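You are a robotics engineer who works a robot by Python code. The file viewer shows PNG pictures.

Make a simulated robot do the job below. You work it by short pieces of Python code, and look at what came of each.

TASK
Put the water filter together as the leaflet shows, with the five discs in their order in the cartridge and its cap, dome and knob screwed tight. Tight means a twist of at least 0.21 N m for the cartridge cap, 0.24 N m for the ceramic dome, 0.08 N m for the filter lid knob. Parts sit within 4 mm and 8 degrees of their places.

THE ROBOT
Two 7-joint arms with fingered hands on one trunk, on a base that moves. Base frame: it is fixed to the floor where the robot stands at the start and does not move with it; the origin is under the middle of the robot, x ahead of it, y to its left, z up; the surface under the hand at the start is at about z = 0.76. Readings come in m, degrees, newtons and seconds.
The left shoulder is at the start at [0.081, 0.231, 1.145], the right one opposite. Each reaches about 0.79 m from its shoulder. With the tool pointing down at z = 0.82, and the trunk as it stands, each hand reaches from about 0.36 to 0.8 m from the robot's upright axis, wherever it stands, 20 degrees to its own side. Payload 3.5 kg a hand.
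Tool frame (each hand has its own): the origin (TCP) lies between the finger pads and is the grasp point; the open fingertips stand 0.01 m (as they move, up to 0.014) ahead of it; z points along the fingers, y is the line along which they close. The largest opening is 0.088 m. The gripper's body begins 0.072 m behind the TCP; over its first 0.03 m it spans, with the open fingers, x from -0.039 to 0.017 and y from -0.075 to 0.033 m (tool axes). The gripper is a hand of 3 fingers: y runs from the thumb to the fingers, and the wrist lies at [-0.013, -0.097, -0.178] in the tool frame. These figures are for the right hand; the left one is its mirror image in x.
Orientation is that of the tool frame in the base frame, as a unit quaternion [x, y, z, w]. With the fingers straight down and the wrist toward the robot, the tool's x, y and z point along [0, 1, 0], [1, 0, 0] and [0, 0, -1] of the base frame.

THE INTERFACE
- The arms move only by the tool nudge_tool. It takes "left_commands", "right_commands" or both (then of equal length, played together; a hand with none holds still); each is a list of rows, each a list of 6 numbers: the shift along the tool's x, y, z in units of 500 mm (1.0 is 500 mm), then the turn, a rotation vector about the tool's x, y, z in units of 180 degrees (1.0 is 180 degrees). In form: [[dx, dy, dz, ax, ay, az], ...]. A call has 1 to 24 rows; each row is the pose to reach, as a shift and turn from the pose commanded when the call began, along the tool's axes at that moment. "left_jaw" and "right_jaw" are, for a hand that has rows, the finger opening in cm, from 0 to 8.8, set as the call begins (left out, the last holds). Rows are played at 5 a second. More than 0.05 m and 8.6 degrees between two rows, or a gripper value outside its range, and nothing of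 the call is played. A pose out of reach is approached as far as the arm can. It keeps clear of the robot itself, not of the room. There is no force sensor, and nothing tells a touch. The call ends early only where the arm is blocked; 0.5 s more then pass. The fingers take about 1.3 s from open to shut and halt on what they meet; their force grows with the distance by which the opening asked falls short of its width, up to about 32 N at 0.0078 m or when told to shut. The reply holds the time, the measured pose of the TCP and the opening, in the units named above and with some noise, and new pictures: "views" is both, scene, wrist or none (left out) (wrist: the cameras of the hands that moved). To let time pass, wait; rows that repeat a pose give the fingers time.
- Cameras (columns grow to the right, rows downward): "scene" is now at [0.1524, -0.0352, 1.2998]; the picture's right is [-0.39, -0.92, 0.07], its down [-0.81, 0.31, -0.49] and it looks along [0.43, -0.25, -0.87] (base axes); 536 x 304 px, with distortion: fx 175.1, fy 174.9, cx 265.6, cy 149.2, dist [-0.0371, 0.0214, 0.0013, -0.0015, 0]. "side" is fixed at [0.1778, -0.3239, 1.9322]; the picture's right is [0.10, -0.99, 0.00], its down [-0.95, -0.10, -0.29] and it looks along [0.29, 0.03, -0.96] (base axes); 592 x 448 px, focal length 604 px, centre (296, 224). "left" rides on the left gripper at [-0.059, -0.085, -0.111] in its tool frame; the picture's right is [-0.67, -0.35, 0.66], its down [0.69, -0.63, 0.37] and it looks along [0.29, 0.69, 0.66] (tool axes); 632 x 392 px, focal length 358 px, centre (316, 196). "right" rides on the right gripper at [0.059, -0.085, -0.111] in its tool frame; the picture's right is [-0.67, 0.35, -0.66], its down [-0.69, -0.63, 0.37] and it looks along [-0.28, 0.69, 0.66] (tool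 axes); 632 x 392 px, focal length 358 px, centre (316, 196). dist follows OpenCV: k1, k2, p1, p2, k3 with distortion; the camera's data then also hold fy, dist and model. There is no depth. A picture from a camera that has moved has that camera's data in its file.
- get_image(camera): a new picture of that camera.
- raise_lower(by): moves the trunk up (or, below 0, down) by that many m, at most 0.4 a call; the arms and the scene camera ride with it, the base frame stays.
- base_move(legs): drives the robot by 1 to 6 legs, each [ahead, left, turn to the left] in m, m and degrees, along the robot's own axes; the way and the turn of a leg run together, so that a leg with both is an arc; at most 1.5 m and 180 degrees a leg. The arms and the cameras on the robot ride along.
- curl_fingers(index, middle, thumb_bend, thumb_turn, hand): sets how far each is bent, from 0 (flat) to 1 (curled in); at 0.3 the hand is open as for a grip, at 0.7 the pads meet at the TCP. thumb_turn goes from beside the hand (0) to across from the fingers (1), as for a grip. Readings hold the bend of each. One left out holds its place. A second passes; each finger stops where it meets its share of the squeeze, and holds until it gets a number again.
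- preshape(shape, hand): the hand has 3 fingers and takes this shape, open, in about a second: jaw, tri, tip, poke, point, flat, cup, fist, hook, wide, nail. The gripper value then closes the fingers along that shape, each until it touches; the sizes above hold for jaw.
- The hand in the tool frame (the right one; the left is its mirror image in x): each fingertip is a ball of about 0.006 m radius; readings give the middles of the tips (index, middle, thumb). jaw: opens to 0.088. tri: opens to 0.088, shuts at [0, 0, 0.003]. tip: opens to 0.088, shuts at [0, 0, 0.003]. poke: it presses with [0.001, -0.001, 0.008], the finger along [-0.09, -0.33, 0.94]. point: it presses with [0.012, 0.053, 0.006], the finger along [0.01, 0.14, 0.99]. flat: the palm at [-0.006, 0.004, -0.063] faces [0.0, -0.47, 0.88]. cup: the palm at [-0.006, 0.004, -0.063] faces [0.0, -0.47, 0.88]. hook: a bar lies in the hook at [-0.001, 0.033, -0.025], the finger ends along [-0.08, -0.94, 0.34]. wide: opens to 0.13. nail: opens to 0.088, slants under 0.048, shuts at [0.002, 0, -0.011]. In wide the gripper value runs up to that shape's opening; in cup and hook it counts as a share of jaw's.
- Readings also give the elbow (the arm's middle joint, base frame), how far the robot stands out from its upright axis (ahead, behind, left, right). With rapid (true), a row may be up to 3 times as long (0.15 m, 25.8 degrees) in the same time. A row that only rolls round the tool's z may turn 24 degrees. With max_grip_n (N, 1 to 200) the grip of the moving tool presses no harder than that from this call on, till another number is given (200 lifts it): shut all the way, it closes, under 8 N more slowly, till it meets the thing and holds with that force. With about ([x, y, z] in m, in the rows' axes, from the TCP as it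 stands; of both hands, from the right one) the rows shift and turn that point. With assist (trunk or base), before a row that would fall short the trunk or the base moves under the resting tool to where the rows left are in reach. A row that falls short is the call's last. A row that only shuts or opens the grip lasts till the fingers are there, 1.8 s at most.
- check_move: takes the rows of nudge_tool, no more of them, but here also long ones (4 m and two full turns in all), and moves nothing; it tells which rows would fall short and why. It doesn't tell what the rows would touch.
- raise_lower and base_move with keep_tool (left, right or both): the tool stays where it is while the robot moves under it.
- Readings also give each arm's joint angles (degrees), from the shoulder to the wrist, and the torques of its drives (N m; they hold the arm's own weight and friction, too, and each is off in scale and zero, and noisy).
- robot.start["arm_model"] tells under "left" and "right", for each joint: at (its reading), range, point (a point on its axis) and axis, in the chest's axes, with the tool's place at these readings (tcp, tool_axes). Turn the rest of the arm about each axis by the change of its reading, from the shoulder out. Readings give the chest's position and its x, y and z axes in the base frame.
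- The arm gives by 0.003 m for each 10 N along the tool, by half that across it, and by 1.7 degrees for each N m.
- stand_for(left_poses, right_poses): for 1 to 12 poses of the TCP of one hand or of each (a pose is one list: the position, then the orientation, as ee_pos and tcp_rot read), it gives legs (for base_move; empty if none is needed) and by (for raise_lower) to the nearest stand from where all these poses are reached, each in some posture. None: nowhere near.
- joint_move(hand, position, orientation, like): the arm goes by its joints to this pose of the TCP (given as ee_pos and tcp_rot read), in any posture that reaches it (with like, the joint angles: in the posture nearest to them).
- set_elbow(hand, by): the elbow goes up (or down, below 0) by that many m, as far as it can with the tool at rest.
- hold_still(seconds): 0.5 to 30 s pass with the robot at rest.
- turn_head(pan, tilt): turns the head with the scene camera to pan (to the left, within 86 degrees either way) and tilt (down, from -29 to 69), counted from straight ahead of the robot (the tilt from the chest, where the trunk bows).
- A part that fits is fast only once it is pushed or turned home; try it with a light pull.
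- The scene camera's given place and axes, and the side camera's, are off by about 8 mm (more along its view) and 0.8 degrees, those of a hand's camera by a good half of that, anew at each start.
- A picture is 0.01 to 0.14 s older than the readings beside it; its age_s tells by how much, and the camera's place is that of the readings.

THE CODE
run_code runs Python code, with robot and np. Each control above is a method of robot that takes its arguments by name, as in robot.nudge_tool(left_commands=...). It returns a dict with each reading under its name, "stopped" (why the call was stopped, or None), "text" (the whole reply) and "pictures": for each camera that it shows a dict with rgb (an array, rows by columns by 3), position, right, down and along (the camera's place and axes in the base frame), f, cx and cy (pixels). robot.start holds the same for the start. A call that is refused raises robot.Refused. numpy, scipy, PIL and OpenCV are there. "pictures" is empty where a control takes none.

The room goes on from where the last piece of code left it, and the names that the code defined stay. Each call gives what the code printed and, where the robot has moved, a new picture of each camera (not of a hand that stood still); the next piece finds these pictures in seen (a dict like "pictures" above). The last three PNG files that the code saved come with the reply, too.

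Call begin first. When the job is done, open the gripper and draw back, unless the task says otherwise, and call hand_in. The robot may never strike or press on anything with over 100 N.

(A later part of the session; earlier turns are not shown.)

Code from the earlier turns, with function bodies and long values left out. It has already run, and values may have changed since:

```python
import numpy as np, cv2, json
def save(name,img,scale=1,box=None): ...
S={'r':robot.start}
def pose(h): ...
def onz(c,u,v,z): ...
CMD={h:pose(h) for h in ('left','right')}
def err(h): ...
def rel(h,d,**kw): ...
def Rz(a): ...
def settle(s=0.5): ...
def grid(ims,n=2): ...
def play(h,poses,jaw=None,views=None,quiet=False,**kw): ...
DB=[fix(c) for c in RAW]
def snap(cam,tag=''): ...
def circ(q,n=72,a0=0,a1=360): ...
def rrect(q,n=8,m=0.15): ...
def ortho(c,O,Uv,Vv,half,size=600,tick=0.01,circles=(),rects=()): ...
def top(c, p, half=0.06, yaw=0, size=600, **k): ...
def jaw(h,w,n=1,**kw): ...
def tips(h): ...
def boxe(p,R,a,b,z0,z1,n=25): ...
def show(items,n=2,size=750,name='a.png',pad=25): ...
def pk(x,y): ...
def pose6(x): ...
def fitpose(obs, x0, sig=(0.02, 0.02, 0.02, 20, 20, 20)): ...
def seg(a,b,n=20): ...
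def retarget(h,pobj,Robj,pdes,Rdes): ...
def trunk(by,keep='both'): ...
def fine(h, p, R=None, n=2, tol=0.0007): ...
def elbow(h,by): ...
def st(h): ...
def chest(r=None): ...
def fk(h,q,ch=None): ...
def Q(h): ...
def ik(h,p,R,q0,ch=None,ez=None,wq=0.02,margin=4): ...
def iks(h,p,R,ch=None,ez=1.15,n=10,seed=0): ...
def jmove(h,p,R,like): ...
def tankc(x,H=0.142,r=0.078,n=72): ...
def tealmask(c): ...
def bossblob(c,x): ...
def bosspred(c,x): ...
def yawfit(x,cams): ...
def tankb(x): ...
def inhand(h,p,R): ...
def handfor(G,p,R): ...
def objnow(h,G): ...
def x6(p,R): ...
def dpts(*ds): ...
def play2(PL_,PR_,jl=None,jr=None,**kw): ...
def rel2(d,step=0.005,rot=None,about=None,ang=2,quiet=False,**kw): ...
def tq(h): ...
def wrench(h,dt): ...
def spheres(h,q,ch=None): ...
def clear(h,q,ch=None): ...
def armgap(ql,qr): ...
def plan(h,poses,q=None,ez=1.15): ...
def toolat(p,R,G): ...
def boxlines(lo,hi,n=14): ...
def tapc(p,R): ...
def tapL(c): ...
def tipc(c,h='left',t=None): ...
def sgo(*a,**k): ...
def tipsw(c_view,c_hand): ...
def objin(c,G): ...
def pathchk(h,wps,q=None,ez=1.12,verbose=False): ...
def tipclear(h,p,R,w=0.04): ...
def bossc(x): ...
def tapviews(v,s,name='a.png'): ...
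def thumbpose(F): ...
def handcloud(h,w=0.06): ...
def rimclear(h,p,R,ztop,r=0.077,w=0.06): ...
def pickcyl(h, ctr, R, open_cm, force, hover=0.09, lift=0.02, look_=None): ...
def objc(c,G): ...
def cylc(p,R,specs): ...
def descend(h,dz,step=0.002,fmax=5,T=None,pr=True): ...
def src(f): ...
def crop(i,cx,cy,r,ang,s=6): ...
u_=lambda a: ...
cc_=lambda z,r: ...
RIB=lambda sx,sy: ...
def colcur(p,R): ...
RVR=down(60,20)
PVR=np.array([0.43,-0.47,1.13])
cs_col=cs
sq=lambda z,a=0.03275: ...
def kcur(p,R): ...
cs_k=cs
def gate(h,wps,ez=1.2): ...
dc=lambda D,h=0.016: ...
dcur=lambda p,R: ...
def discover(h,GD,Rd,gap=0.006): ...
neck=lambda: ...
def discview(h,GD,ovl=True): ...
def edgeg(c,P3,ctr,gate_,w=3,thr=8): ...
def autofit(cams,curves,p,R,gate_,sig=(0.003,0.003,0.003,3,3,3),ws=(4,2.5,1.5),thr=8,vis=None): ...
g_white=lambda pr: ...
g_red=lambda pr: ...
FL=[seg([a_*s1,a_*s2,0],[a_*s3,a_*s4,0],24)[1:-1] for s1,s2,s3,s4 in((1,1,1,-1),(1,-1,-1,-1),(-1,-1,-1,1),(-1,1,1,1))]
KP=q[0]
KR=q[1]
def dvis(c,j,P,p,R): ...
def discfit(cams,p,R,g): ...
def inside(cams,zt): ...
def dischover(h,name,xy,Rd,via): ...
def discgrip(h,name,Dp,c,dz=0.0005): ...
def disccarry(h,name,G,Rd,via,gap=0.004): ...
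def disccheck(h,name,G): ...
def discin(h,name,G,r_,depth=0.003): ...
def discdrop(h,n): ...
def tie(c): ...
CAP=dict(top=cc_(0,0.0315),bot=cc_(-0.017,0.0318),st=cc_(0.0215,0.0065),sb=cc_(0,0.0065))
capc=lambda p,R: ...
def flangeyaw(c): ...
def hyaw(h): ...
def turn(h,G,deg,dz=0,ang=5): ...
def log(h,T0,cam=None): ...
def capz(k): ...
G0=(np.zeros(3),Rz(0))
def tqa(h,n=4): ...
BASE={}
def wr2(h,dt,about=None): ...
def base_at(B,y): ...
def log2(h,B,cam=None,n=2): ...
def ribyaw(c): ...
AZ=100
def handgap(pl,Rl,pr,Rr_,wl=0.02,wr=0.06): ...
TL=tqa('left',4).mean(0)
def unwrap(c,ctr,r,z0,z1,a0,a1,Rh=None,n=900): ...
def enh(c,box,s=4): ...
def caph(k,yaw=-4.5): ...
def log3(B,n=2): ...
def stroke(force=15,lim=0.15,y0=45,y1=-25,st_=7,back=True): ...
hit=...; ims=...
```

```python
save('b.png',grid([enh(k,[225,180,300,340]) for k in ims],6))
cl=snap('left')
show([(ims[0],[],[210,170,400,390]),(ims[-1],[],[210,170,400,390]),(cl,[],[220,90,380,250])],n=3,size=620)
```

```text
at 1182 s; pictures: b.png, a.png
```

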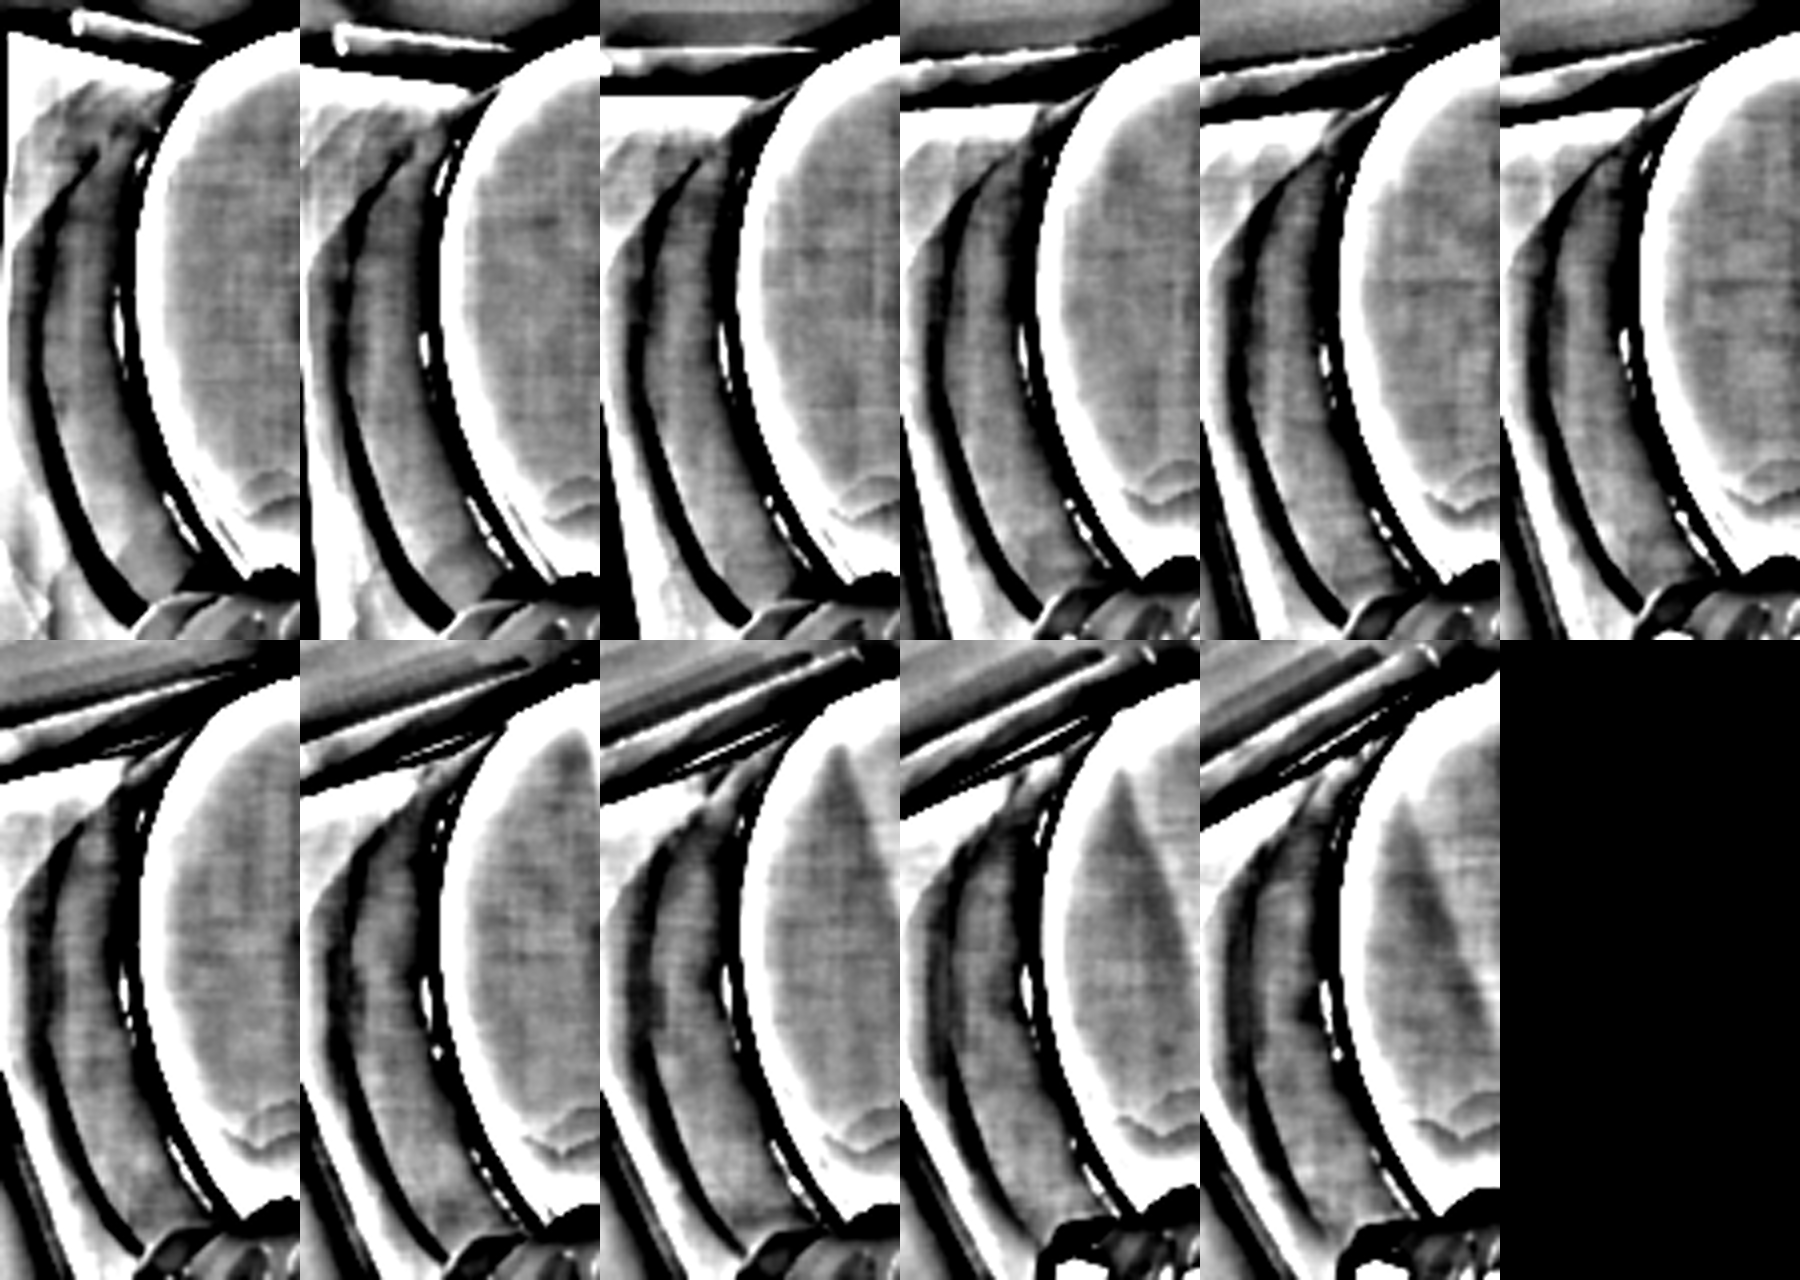

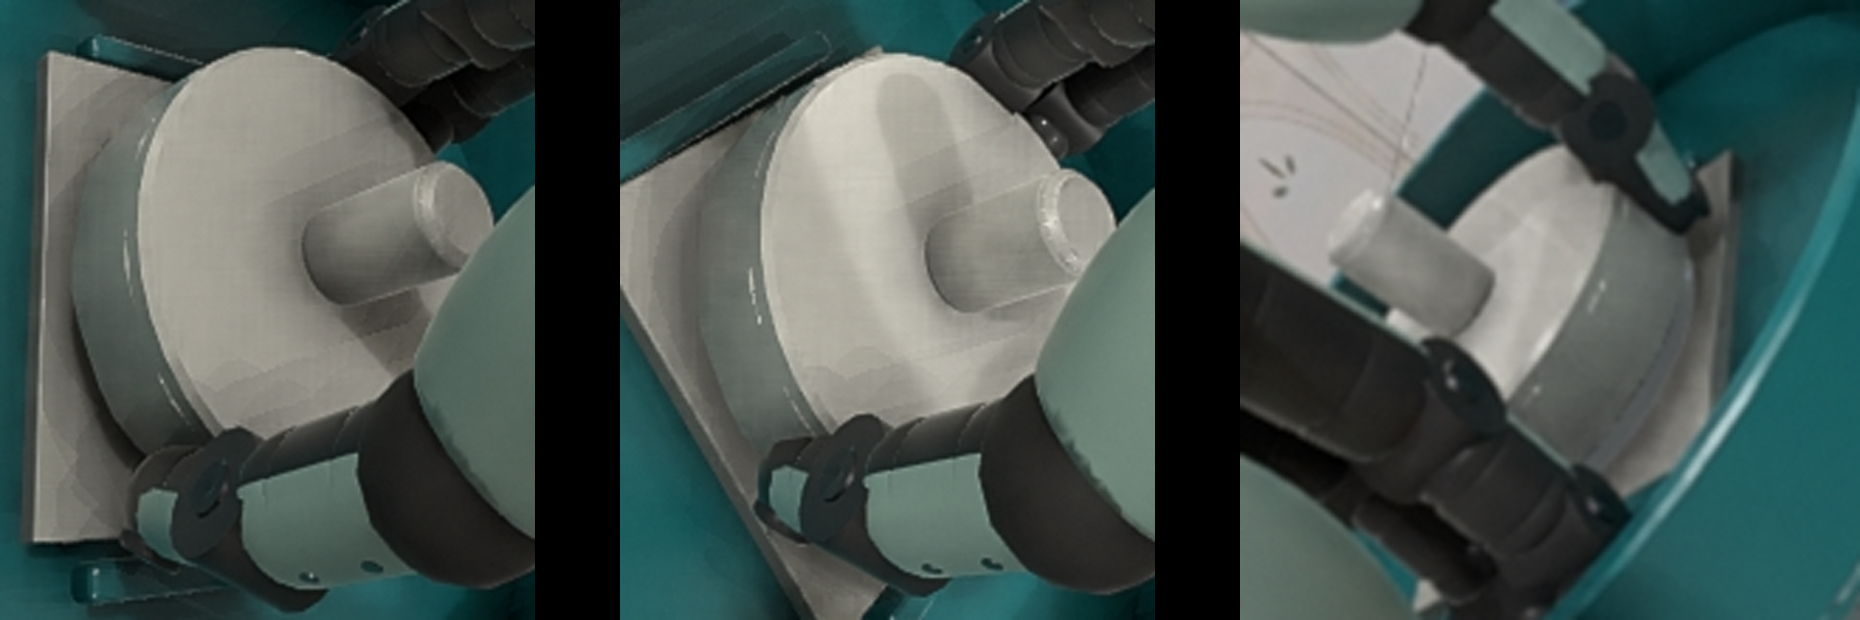

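```python
def stroke(force=10,lim=0.17,y0=45,y1=-25,st_=10,back=True):
    if back: jaw('right',8.2,n=3);turn('right',G0,y0+4-hyaw('right'),ang=8);turn('right',G0,-4)
    settle();print(caph(snap('right')))
    jaw('right',7.0,n=2);jaw('right',0,max_grip_n=force);settle();log3(BASE);ims=[snap('right')]
    while hyaw('right')>y1+0.1:
        turn('right',G0,-st_,-0.000008*st_);t7,s=log3(BASE);ims.append(snap('right'))
        if t7>lim or s>0.33: return ims,True
    return ims,False
rel('right',[0,0,0.0015],quiet=True)
for k in range(3):
    ims,hit=stroke()
    if hit: break
print(hit)
```

```text
(515, 45, np.float64(21.04), np.float64(-13.3), [6, 22, 8], ([35], 0.44))
45.0 z 1.0237 ey 0.1 F [-1.   0.1 -0.7] Mz -0.07 dt7 0.042 w 0.0571 | L [-0.4  0.7  0.1] Ft*r -0.02
35.0 z 1.0238 ey -0.0 F [-3.  -0.1 -1.8] Mz -0.08 dt7 0.038 w 0.0571 | L [ 0.3 -0.3  0.4] Ft*r 0.02
25.0 z 1.0242 ey 0.1 F [-1.6 -0.2 -1.1] Mz -0.03 dt7 0.047 w 0.0539 | L [-1.3  0.9  0.1] Ft*r -0.09
15.0 z 1.0235 ey 0.1 F [-1.8 -0.4 -0.9] Mz -0.0 dt7 0.057 w 0.0521 | L [-0.2  1.7 -0.1] Ft*r 0.01
5.0 z 1.0232 ey 0.1 F [-2.2 -0.6  0.9] Mz -0.07 dt7 0.055 w 0.0516 | L [-0.1  1.1 -0. ] Ft*r 0.01
-5.0 z 1.0233 ey 0.1 F [-2.3  0.3 -1.1] Mz 0.01 dt7 0.038 w 0.0516 | L [-0.3 -0.1  0.9] Ft*r -0.03
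-15.0 z 1.0223 ey 0.0 F [-2.3  0.9 -0.6] Mz 0.07 dt7 0.028 w 0.0516 | L [-1.2  0.3  0.9] Ft*r -0.09
-25.0 z 1.0224 ey 0.1 F [-1.3  1.  -1.2] Mz -0.01 dt7 0.065 w 0.0516 | L [ 0.8 -0.  -0.2] Ft*r 0.06
(524, 45, np.float64(22.71), np.float64(-14.4), [6, 22, 8], ([13], 0.27))
45.0 z 1.0239 ey -0.0 F [-0.5 -0.5 -1.5] Mz -0.05 dt7 0.087 w 0.0562 | L [-0.7  0.8  0.8] Ft*r -0.04
35.0 z 1.0233 ey -0.0 F [-0.9 -1.   0.7] Mz -0.05 dt7 0.083 w 0.0562 | L [ 1.7 -0.3 -0.2] Ft*r 0.13
25.0 z 1.0228 ey -0.1 F [-0.9 -1.  -1. ] Mz 0.03 dt7 0.097 w 0.0548 | L [ 1.6  1.1 -0.6] Ft*r 0.14
15.0 z 1.0227 ey -0.0 F [-2.7 -2.1 -1.5] Mz 0.03 dt7 0.077 w 0.0551 | L [-1.3  1.4 -0. ] Ft*r -0.09
5.0 z 1.0227 ey -0.1 F [-1.8 -3.2 -1.4] Mz 0.06 dt7 0.145 w 0.0564 | L [-0.5  2.1  0.5] Ft*r -0.01
-5.0 z 1.0231 ey 0.2 F [-1.5 -1.1  0.6] Mz 0.04 dt7 0.188 w 0.0556 | L [ 1.6  1.5 -0.3] Ft*r 0.14
True
at 1219 s; pictures: scene, right, side
```

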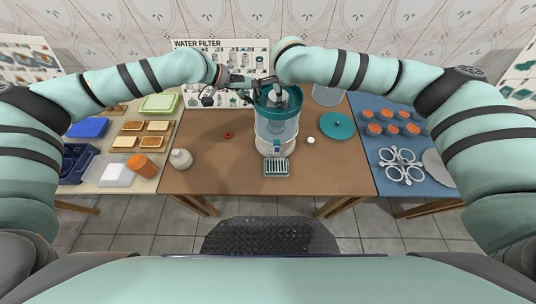

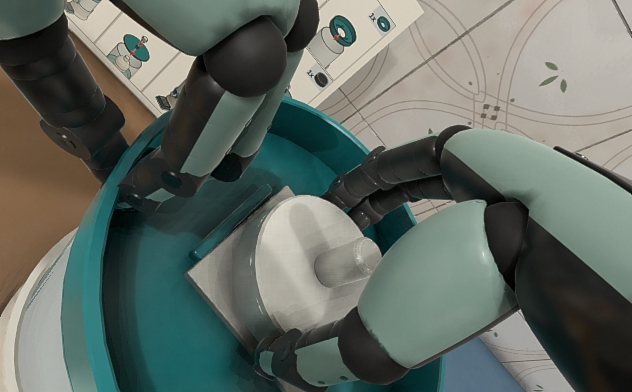

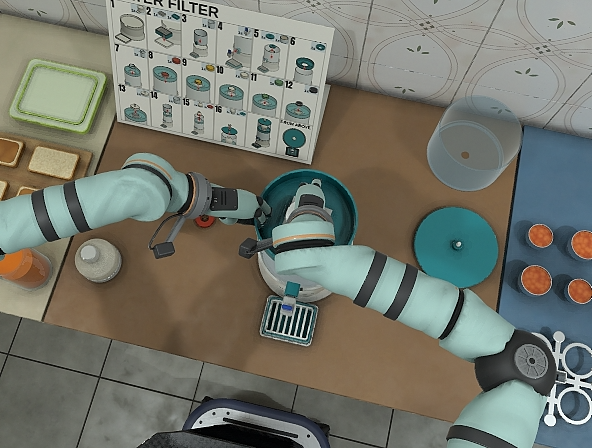

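```python
def caph(k,z0=0.021):
    q=autofit([k],FL,KP+[-0.0008,0.0008,0],Rz(-6)*KR,g_white,sig=(.002,.002,.0005,.01,.01,4),ws=(10,5,2.5,1.5))
    q2=autofit([k],[CAP['top'][::6]],q[0]+[0,0,z0],Rz(0),lambda pr:pr[:,0],sig=(.00001,.00001,.005,.01,.01,.01),ws=(5,3,2),thr=8)
    y=k['tool'][1].apply([0,1,0]);return k['id'],round(np.degrees(np.arctan2(y[1],y[0]))),round(float(q2[0][2]-q[0][2])*1000,2),round(float(x6(*q[:2])[5]),1),(q[0][:2]).round(4),q[3],q2[3:]
print(caph(DB[524]))
jaw('right',0,max_grip_n=16);log3(BASE,3)
for i in range(5):
    turn('right',G0,-4,-0.00002);t7,s=log3(BASE,3);ims.append(snap('right'))
    if t7>0.40 or s>0.55: break
save('b.png',grid([enh(k,[225,185,300,345]) for k in ims],6))
```

```text
(524, 45, 20.41, -14.4, array([ 0.4677, -0.3115]), [6, 22, 8], ([33], 0.51))
-5.0 z 1.0232 ey 0.2 F [-1.7 -1.9  0.8] Mz 0.13 dt7 0.253 w 0.0563 | L [1.4 1.9 0.3] Ft*r 0.14
-9.0 z 1.0233 ey 0.6 F [-2.2 -2.9 -0.7] Mz 0.26 dt7 0.296 w 0.0558 | L [2.1 2.2 0. ] Ft*r 0.2
-13.0 z 1.0231 ey 0.7 F [-3.  -3.2 -0.4] Mz 0.35 dt7 0.349 w 0.0541 | L [ 3.6  1.1 -0.4] Ft*r 0.29
-17.0 z 1.0231 ey 0.7 F [-3.4 -4.1 -0.8] Mz 0.51 dt7 0.385 w 0.0539 | L [ 2.8  1.5 -0.3] Ft*r 0.24
-21.0 z 1.0225 ey 0.5 F [-3.9 -3.7 -0.7] Mz 0.52 dt7 0.421 w 0.0554 | L [ 5.1  0.7 -0.5] Ft*r 0.41
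at 1226 s; pictures: scene, right, side, b.png
```

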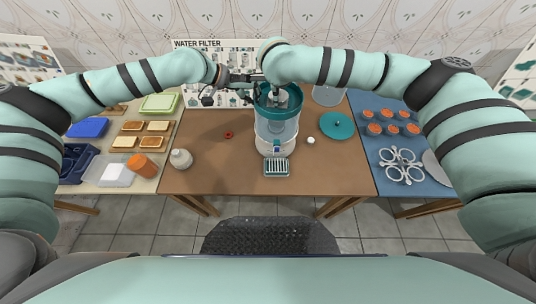

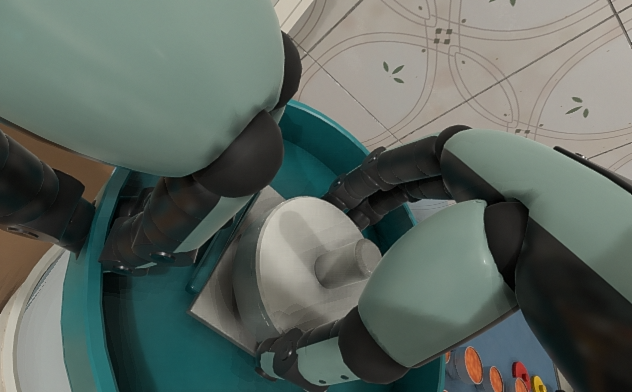

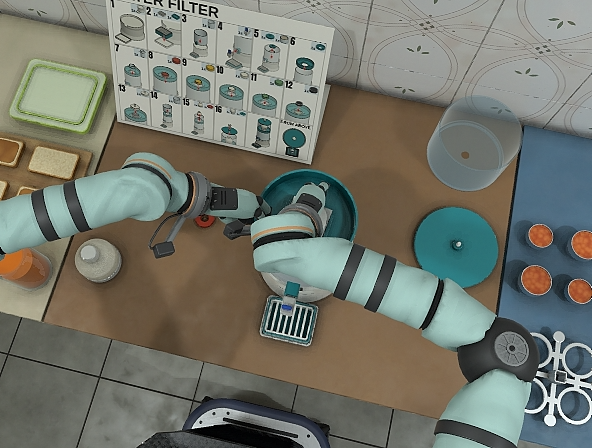

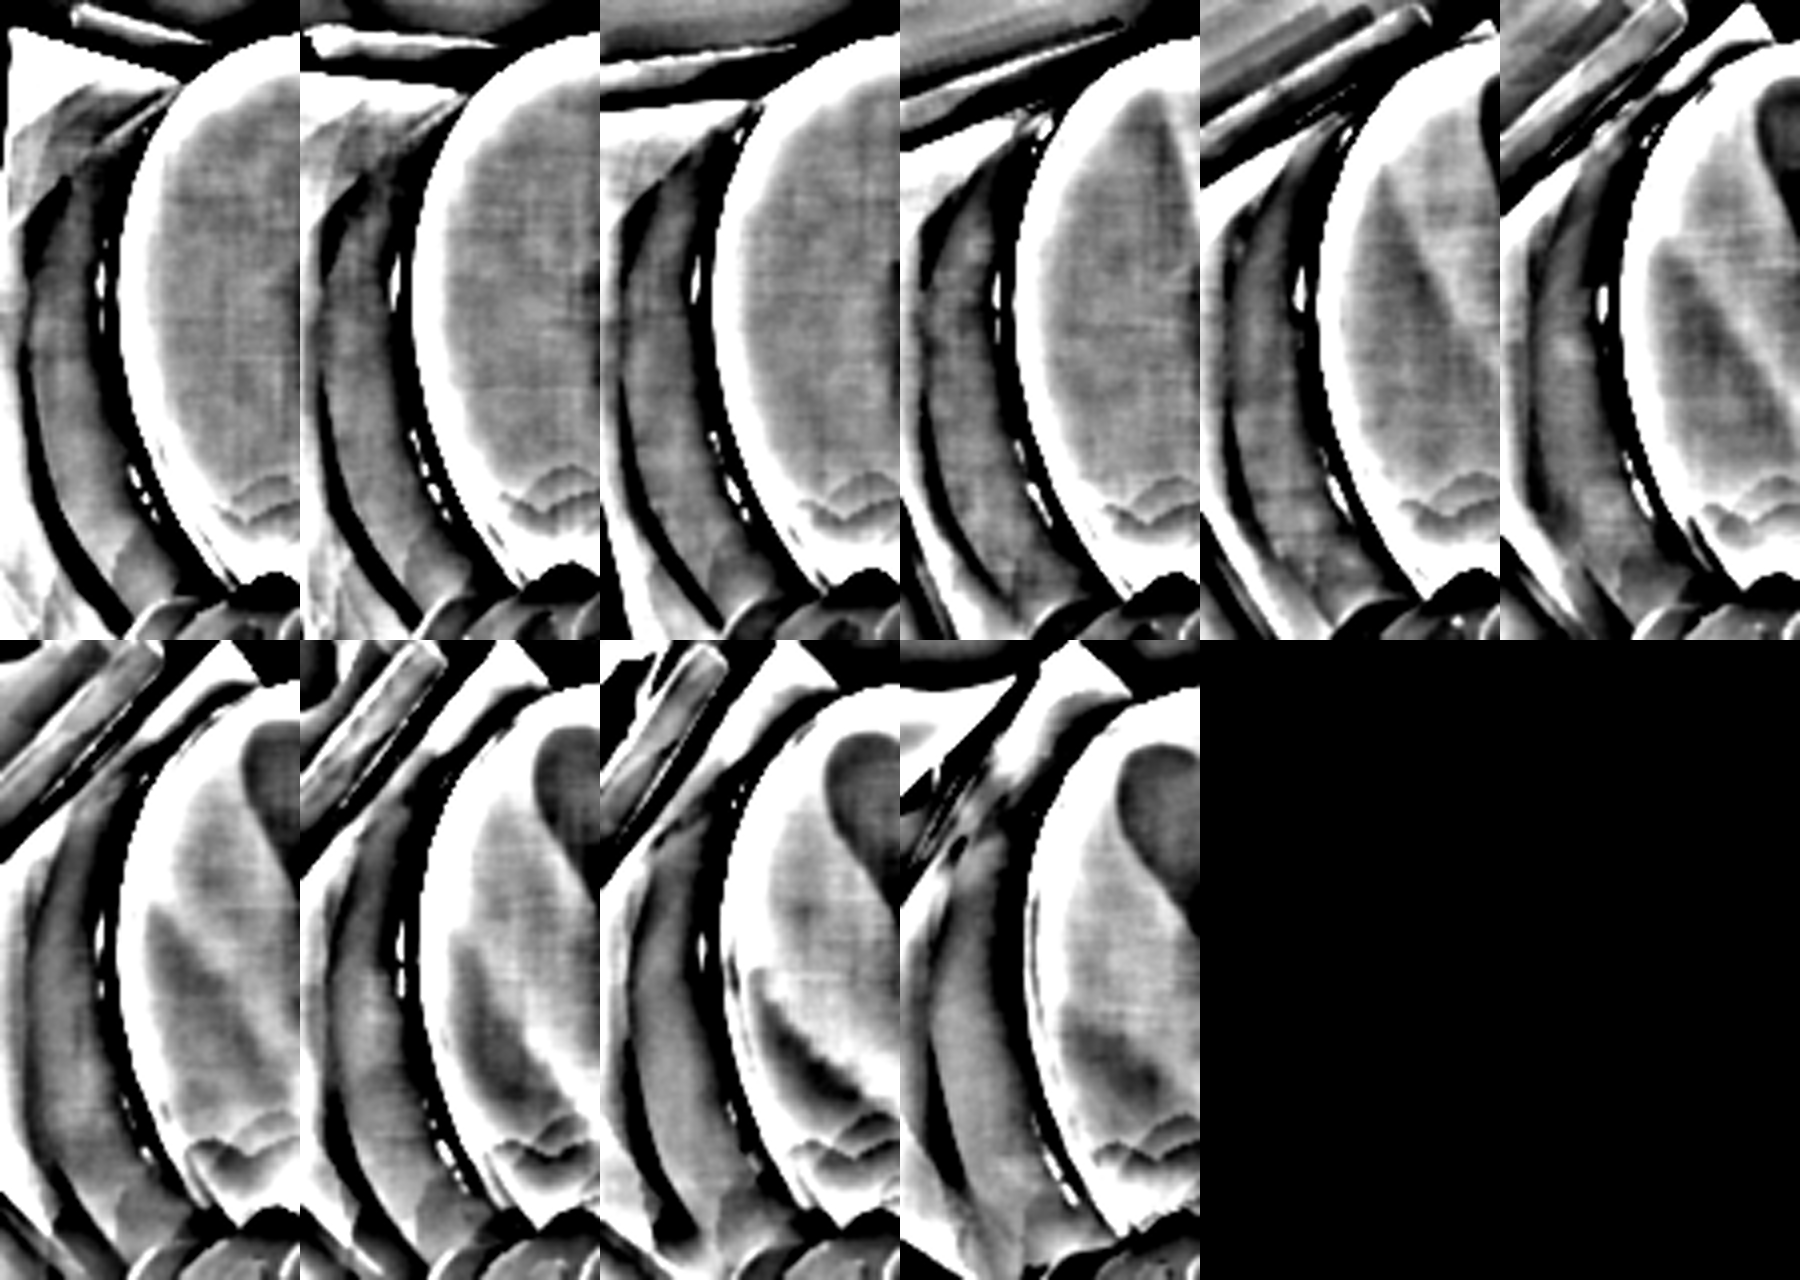

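```python
turn('right',G0,-3,0);log3(BASE,4)
jaw('right',8.2,n=3);log3(BASE,3)
rel('right',[0,0,0.045],step=0.012,quiet=True);turn('right',G0,45-hyaw('right'),ang=8);settle()
cr=snap('right');cs=snap('side');print(caph(cr))
save('b.png',grid([ribyaw(cr),ribyaw(cs)],2))
```

```text
-24.0 z 1.0226 ey 0.9 F [-5.2 -3.5 -0.1] Mz 0.47 dt7 0.502 w 0.0561 | L [ 4.6  1.9 -0.5] Ft*r 0.38
-24.0 z 1.022 ey 0.0 F [-1.7 -0.6  0.2] Mz 0.14 dt7 0.019 w 0.081 | L [0.2 1.3 0.6] Ft*r 0.03
(535, 45, 20.26, -15.4, array([ 0.4659, -0.3121]), [13, 22, 7], ([51], 0.42))
at 1234 s; pictures: scene, right, side, b.png
```

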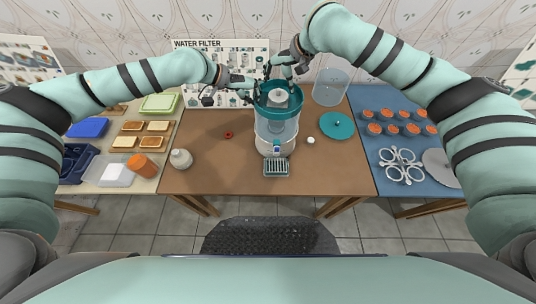

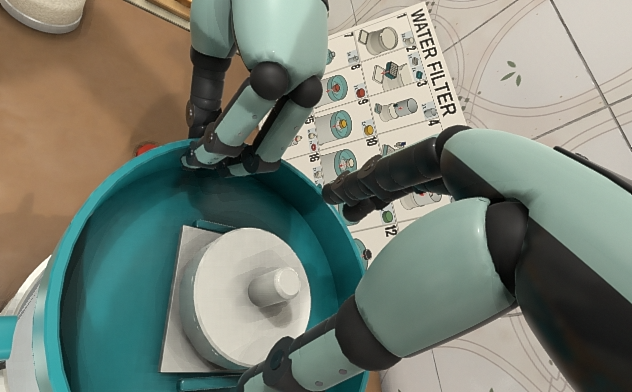

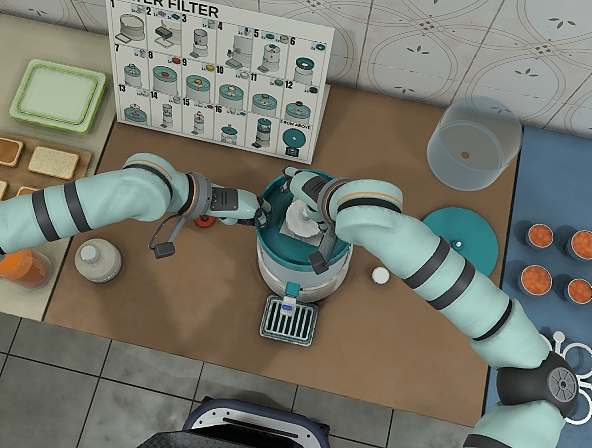

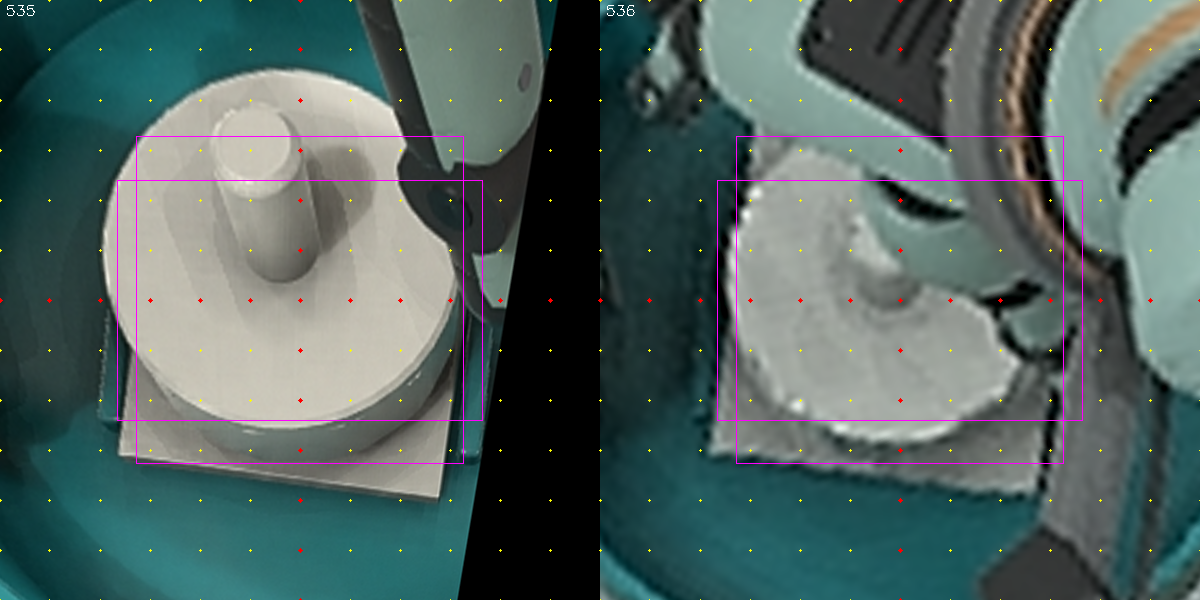

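```python
p,R=CMD['left'];a=np.r_[0.4665,-0.312,p[2]]+(CMD['left'][0]-pose('left')[0])*[1,1,0]
play('left',[(a+Rz(i).apply(p-a),Rz(i)*R) for i in range(1,10)]);settle();st('left')
print(wr2('left',tqa('left',3).mean(0)-TL).round(1))
def caph(k,z0=0.021,y0=-6):
    q=autofit([k],FL,KP+[-0.0015,0.0005,0],Rz(y0)*KR,g_white,sig=(.002,.002,.0005,.01,.01,4),ws=(10,5,2.5,1.5))
    return round(float(x6(*q[:2])[5]),1),q[0].round(4),q[3]
cr=snap('right');cs=snap('side');print(caph(cr,y0=0))
save('b.png',grid([ribyaw(cr),ribyaw(cs)],2))
```

```text
left p [ 0.4429 -0.2373  1.0188] err [-0.8 -0.4  3.1] [ 0.1  0.  -0.3] w 0.0 elb [0.29 0.16 1.2 ]
[ 2.   1.6  1.5  0.   0.2 -0.2]
(-8.0, array([ 0.4652, -0.3125,  1.0088]), [12, 22, 7])
at 1238 s; pictures: scene, left, side, b.png
```

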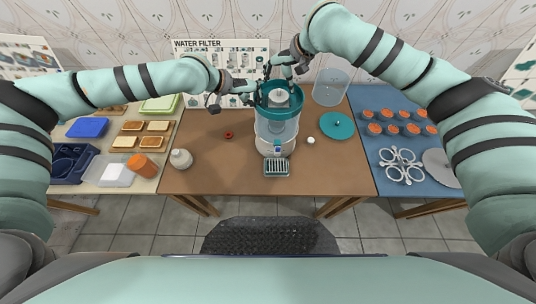

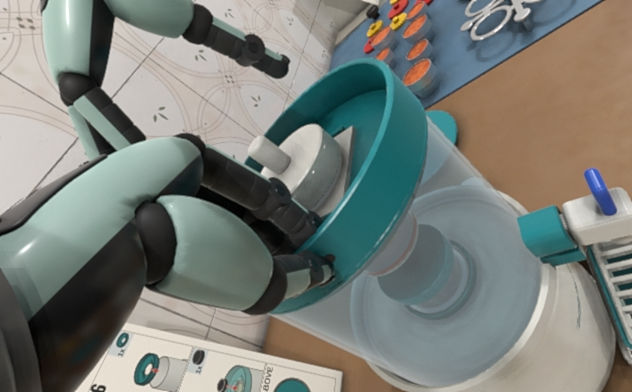

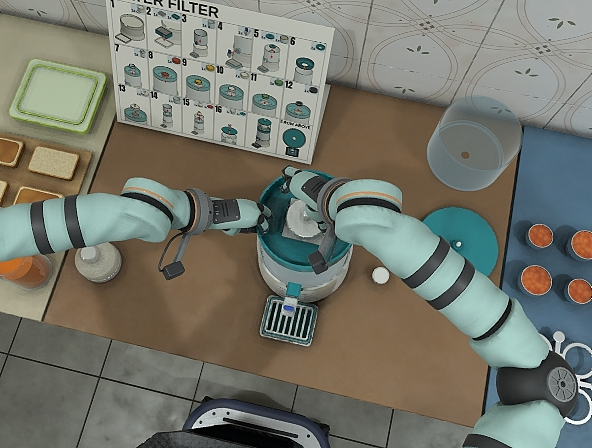

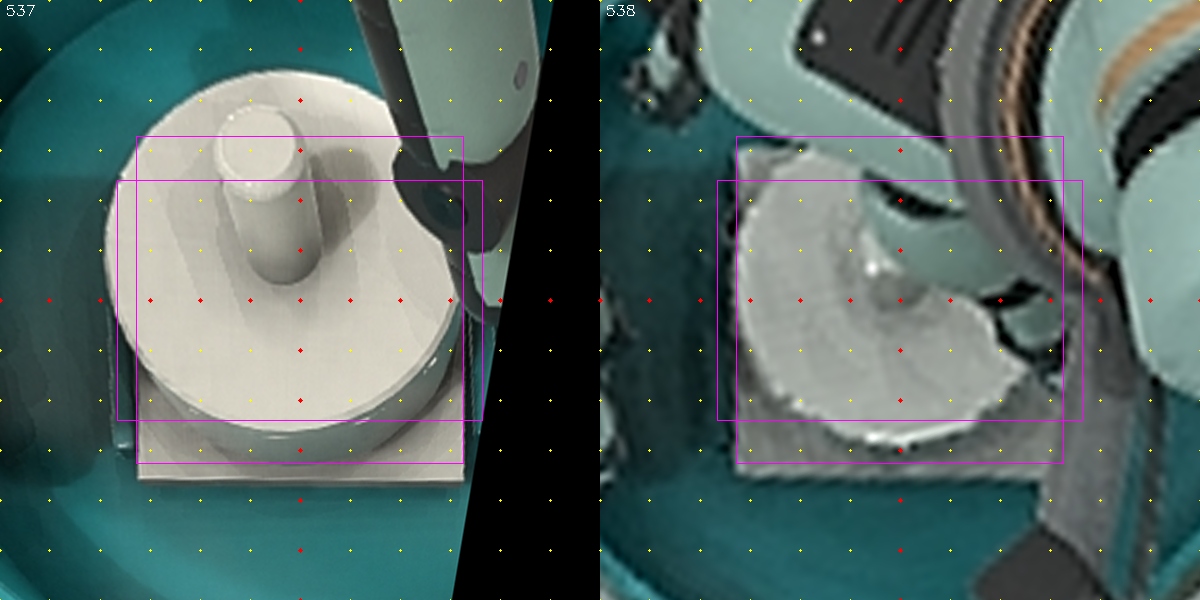

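```python
gate('right',[(PVR,RVR)]);rel('right',[0,0,0.04],quiet=True);sgo('right',PVR,RVR,jaw=5);settle()
cs=snap('side');cr=snap('right')
cur=[circ([0.4692,-0.3118,0.872,0.087]),circ([0.4692,-0.3118,1.0312,0.0806]),circ([0.4692,-0.3118,0.862,0.0785])]
show([(cs_col,cur,[245,160,375,355]),(cs,cur,[245,160,375,355])],n=2,size=1100)
a=cv2.resize(cs_k['rgb'][160:355,245:375],None,fx=5,fy=5,interpolation=cv2.INTER_CUBIC).astype(int);b=cv2.resize(cs['rgb'][160:355,245:375],None,fx=5,fy=5,interpolation=cv2.INTER_CUBIC).astype(int)
save('b.png',np.clip(128+(b-a)*1.5,0,255).astype(np.uint8))
```

```text
right gate err 0.0 j4 99 102 end [ 55.  70. -35.  99. 133. -64. -19.]
right p [ 0.4298 -0.473   1.1277] err [-0.2 -3.  -2.3] [-0.1 -0.3 -0.1] w 0.0492 elb [ 0.12 -0.71  1.16]
at 1242 s; pictures: scene, right, side, b.png
```

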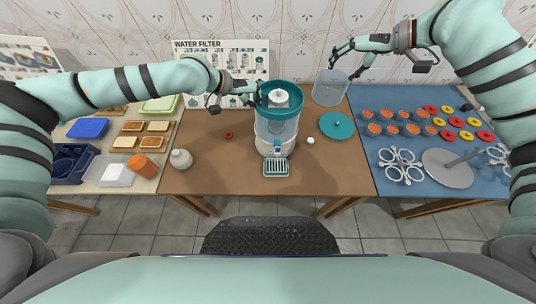

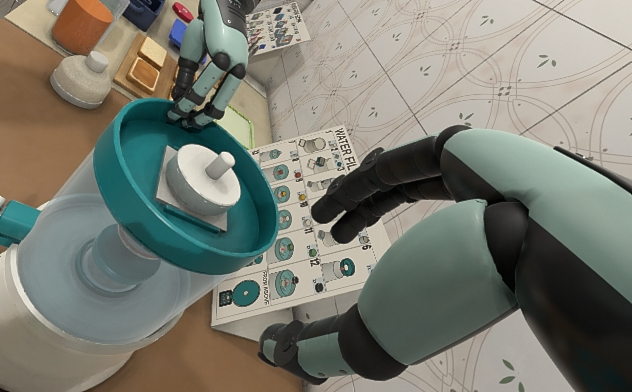

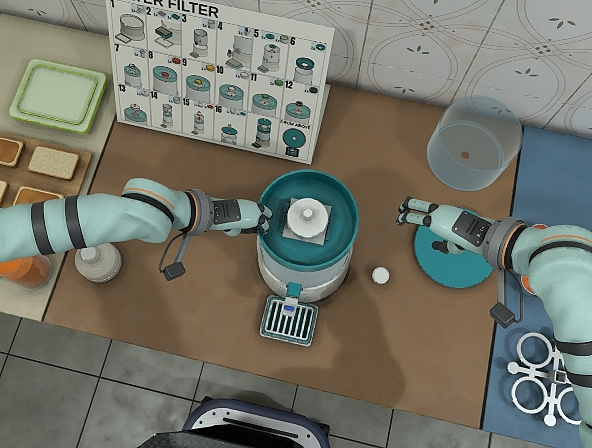

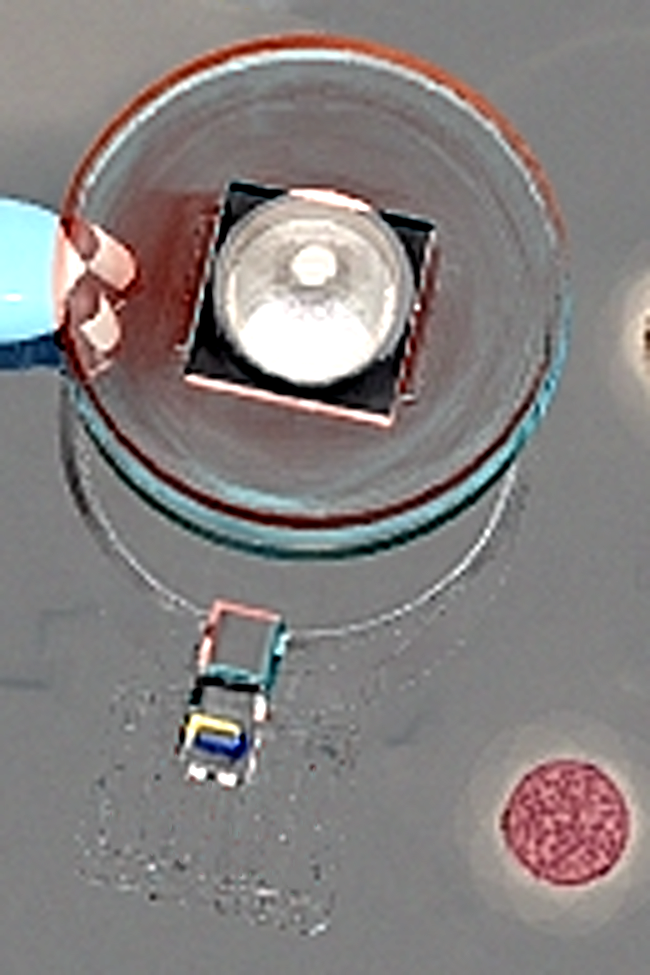

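```python
cl=snap('left')
cur=[circ([0.4692,-0.3118,0.872,0.087],120),circ([0.4692,-0.3118,0.872,0.083],120),circ([0.4692,-0.3118,0.862,0.0785],120)]
show([(cl,cur),(cr,cur),(cs,cur),(cs_col,cur)],n=2,size=900,pad=12,name='c.png')
```

```text
at 1242 s; pictures: c.png
```

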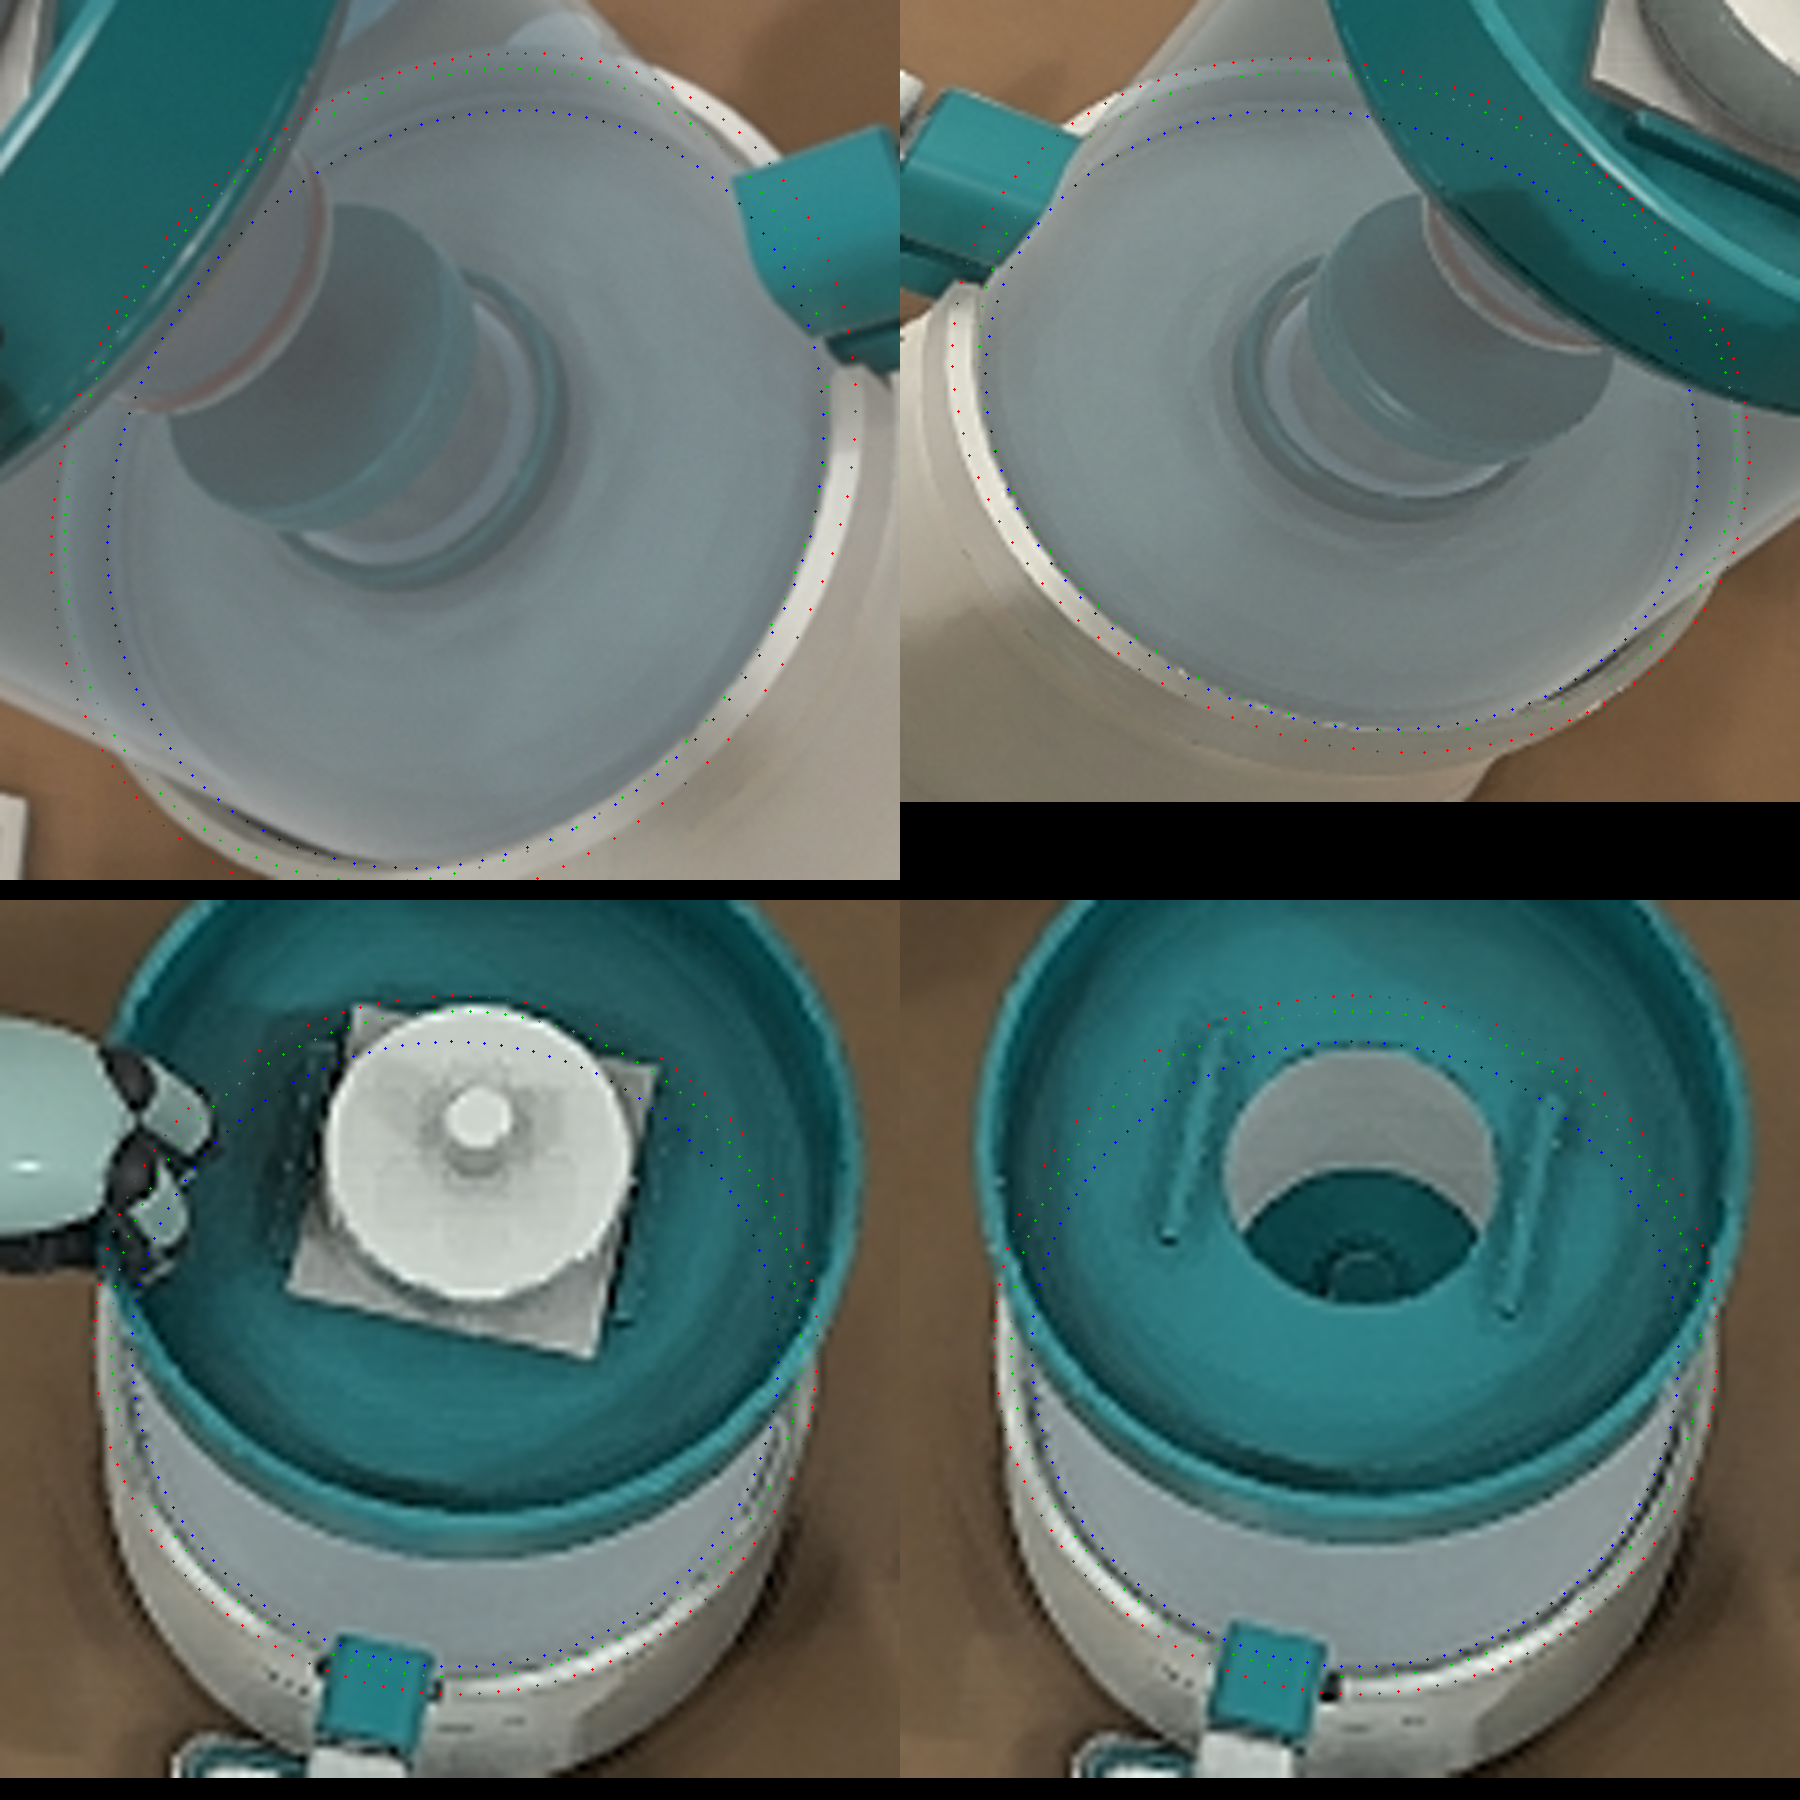

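```python
def shift(c0,c1,box):
    x0,y0,x1,y1=box;f=lambda c:cv2.GaussianBlur((c['rgb'][...,1].astype(np.float32)-c['rgb'][...,0]),(0,0),0.7)
    a=cv2.resize(f(c0)[y0:y1,x0:x1],None,fx=8,fy=8,interpolation=cv2.INTER_CUBIC);b=cv2.resize(f(c1)[y0-4:y1+4,x0-4:x1+4],None,fx=8,fy=8,interpolation=cv2.INTER_CUBIC)
    m=cv2.matchTemplate(b,a,cv2.TM_CCOEFF_NORMED);j=np.unravel_index(m.argmax(),m.shape);d=np.array([j[1],j[0]])/8-4
    u=np.array([(x0+x1)/2,(y0+y1)/2]);return ((onz(c0,*(u+d),0.897)-onz(c0,*u,0.897))[:2]*1000).round(1),round(float(m.max()),2)
def state():
    cs=snap('side');q=autofit([cs],[circ([0,0,0,0.0806],72)],np.r_[0.467,-0.312,1.0317],Rz(0),lambda pr:pr[:,1]-pr[:,0],sig=(.003,.003,.00001,.01,.01,.01),ws=(6,3,2),thr=10)
    print('collar',q[0][:2],'boss shift',shift(cs_col,cs,[283,277,303,294]));return q[0][:2],cs
q=autofit([cs_col],[circ([0,0,0,0.0806],72)],np.r_[0.467,-0.312,1.0317],Rz(0),lambda pr:pr[:,1]-pr[:,0],sig=(.003,.003,.00001,.01,.01,.01),ws=(6,3,2),thr=10);print('collar at first',q[0])
state()
for i in range(2):
    rel('left',[0.0017,0.0005,0],quiet=True);settle();state();print(wr2('left',tqa('left',2).mean(0)-TL)[:3].round(1))
```

```text
collar at first [ 0.4679 -0.3102  1.0317]
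collar [ 0.4647 -0.3126] boss shift (array([-2.4, -2.2]), 1.0)
collar [ 0.4653 -0.3133] boss shift (array([-2.4, -2.2]), 1.0)
[-0.9  0.3 -0.8]
collar [ 0.4665 -0.3123] boss shift (array([-2.2, -2. ]), 1.0)
[-1.1  0.5 -0.3]
at 1246 s; pictures: scene, left, side
```

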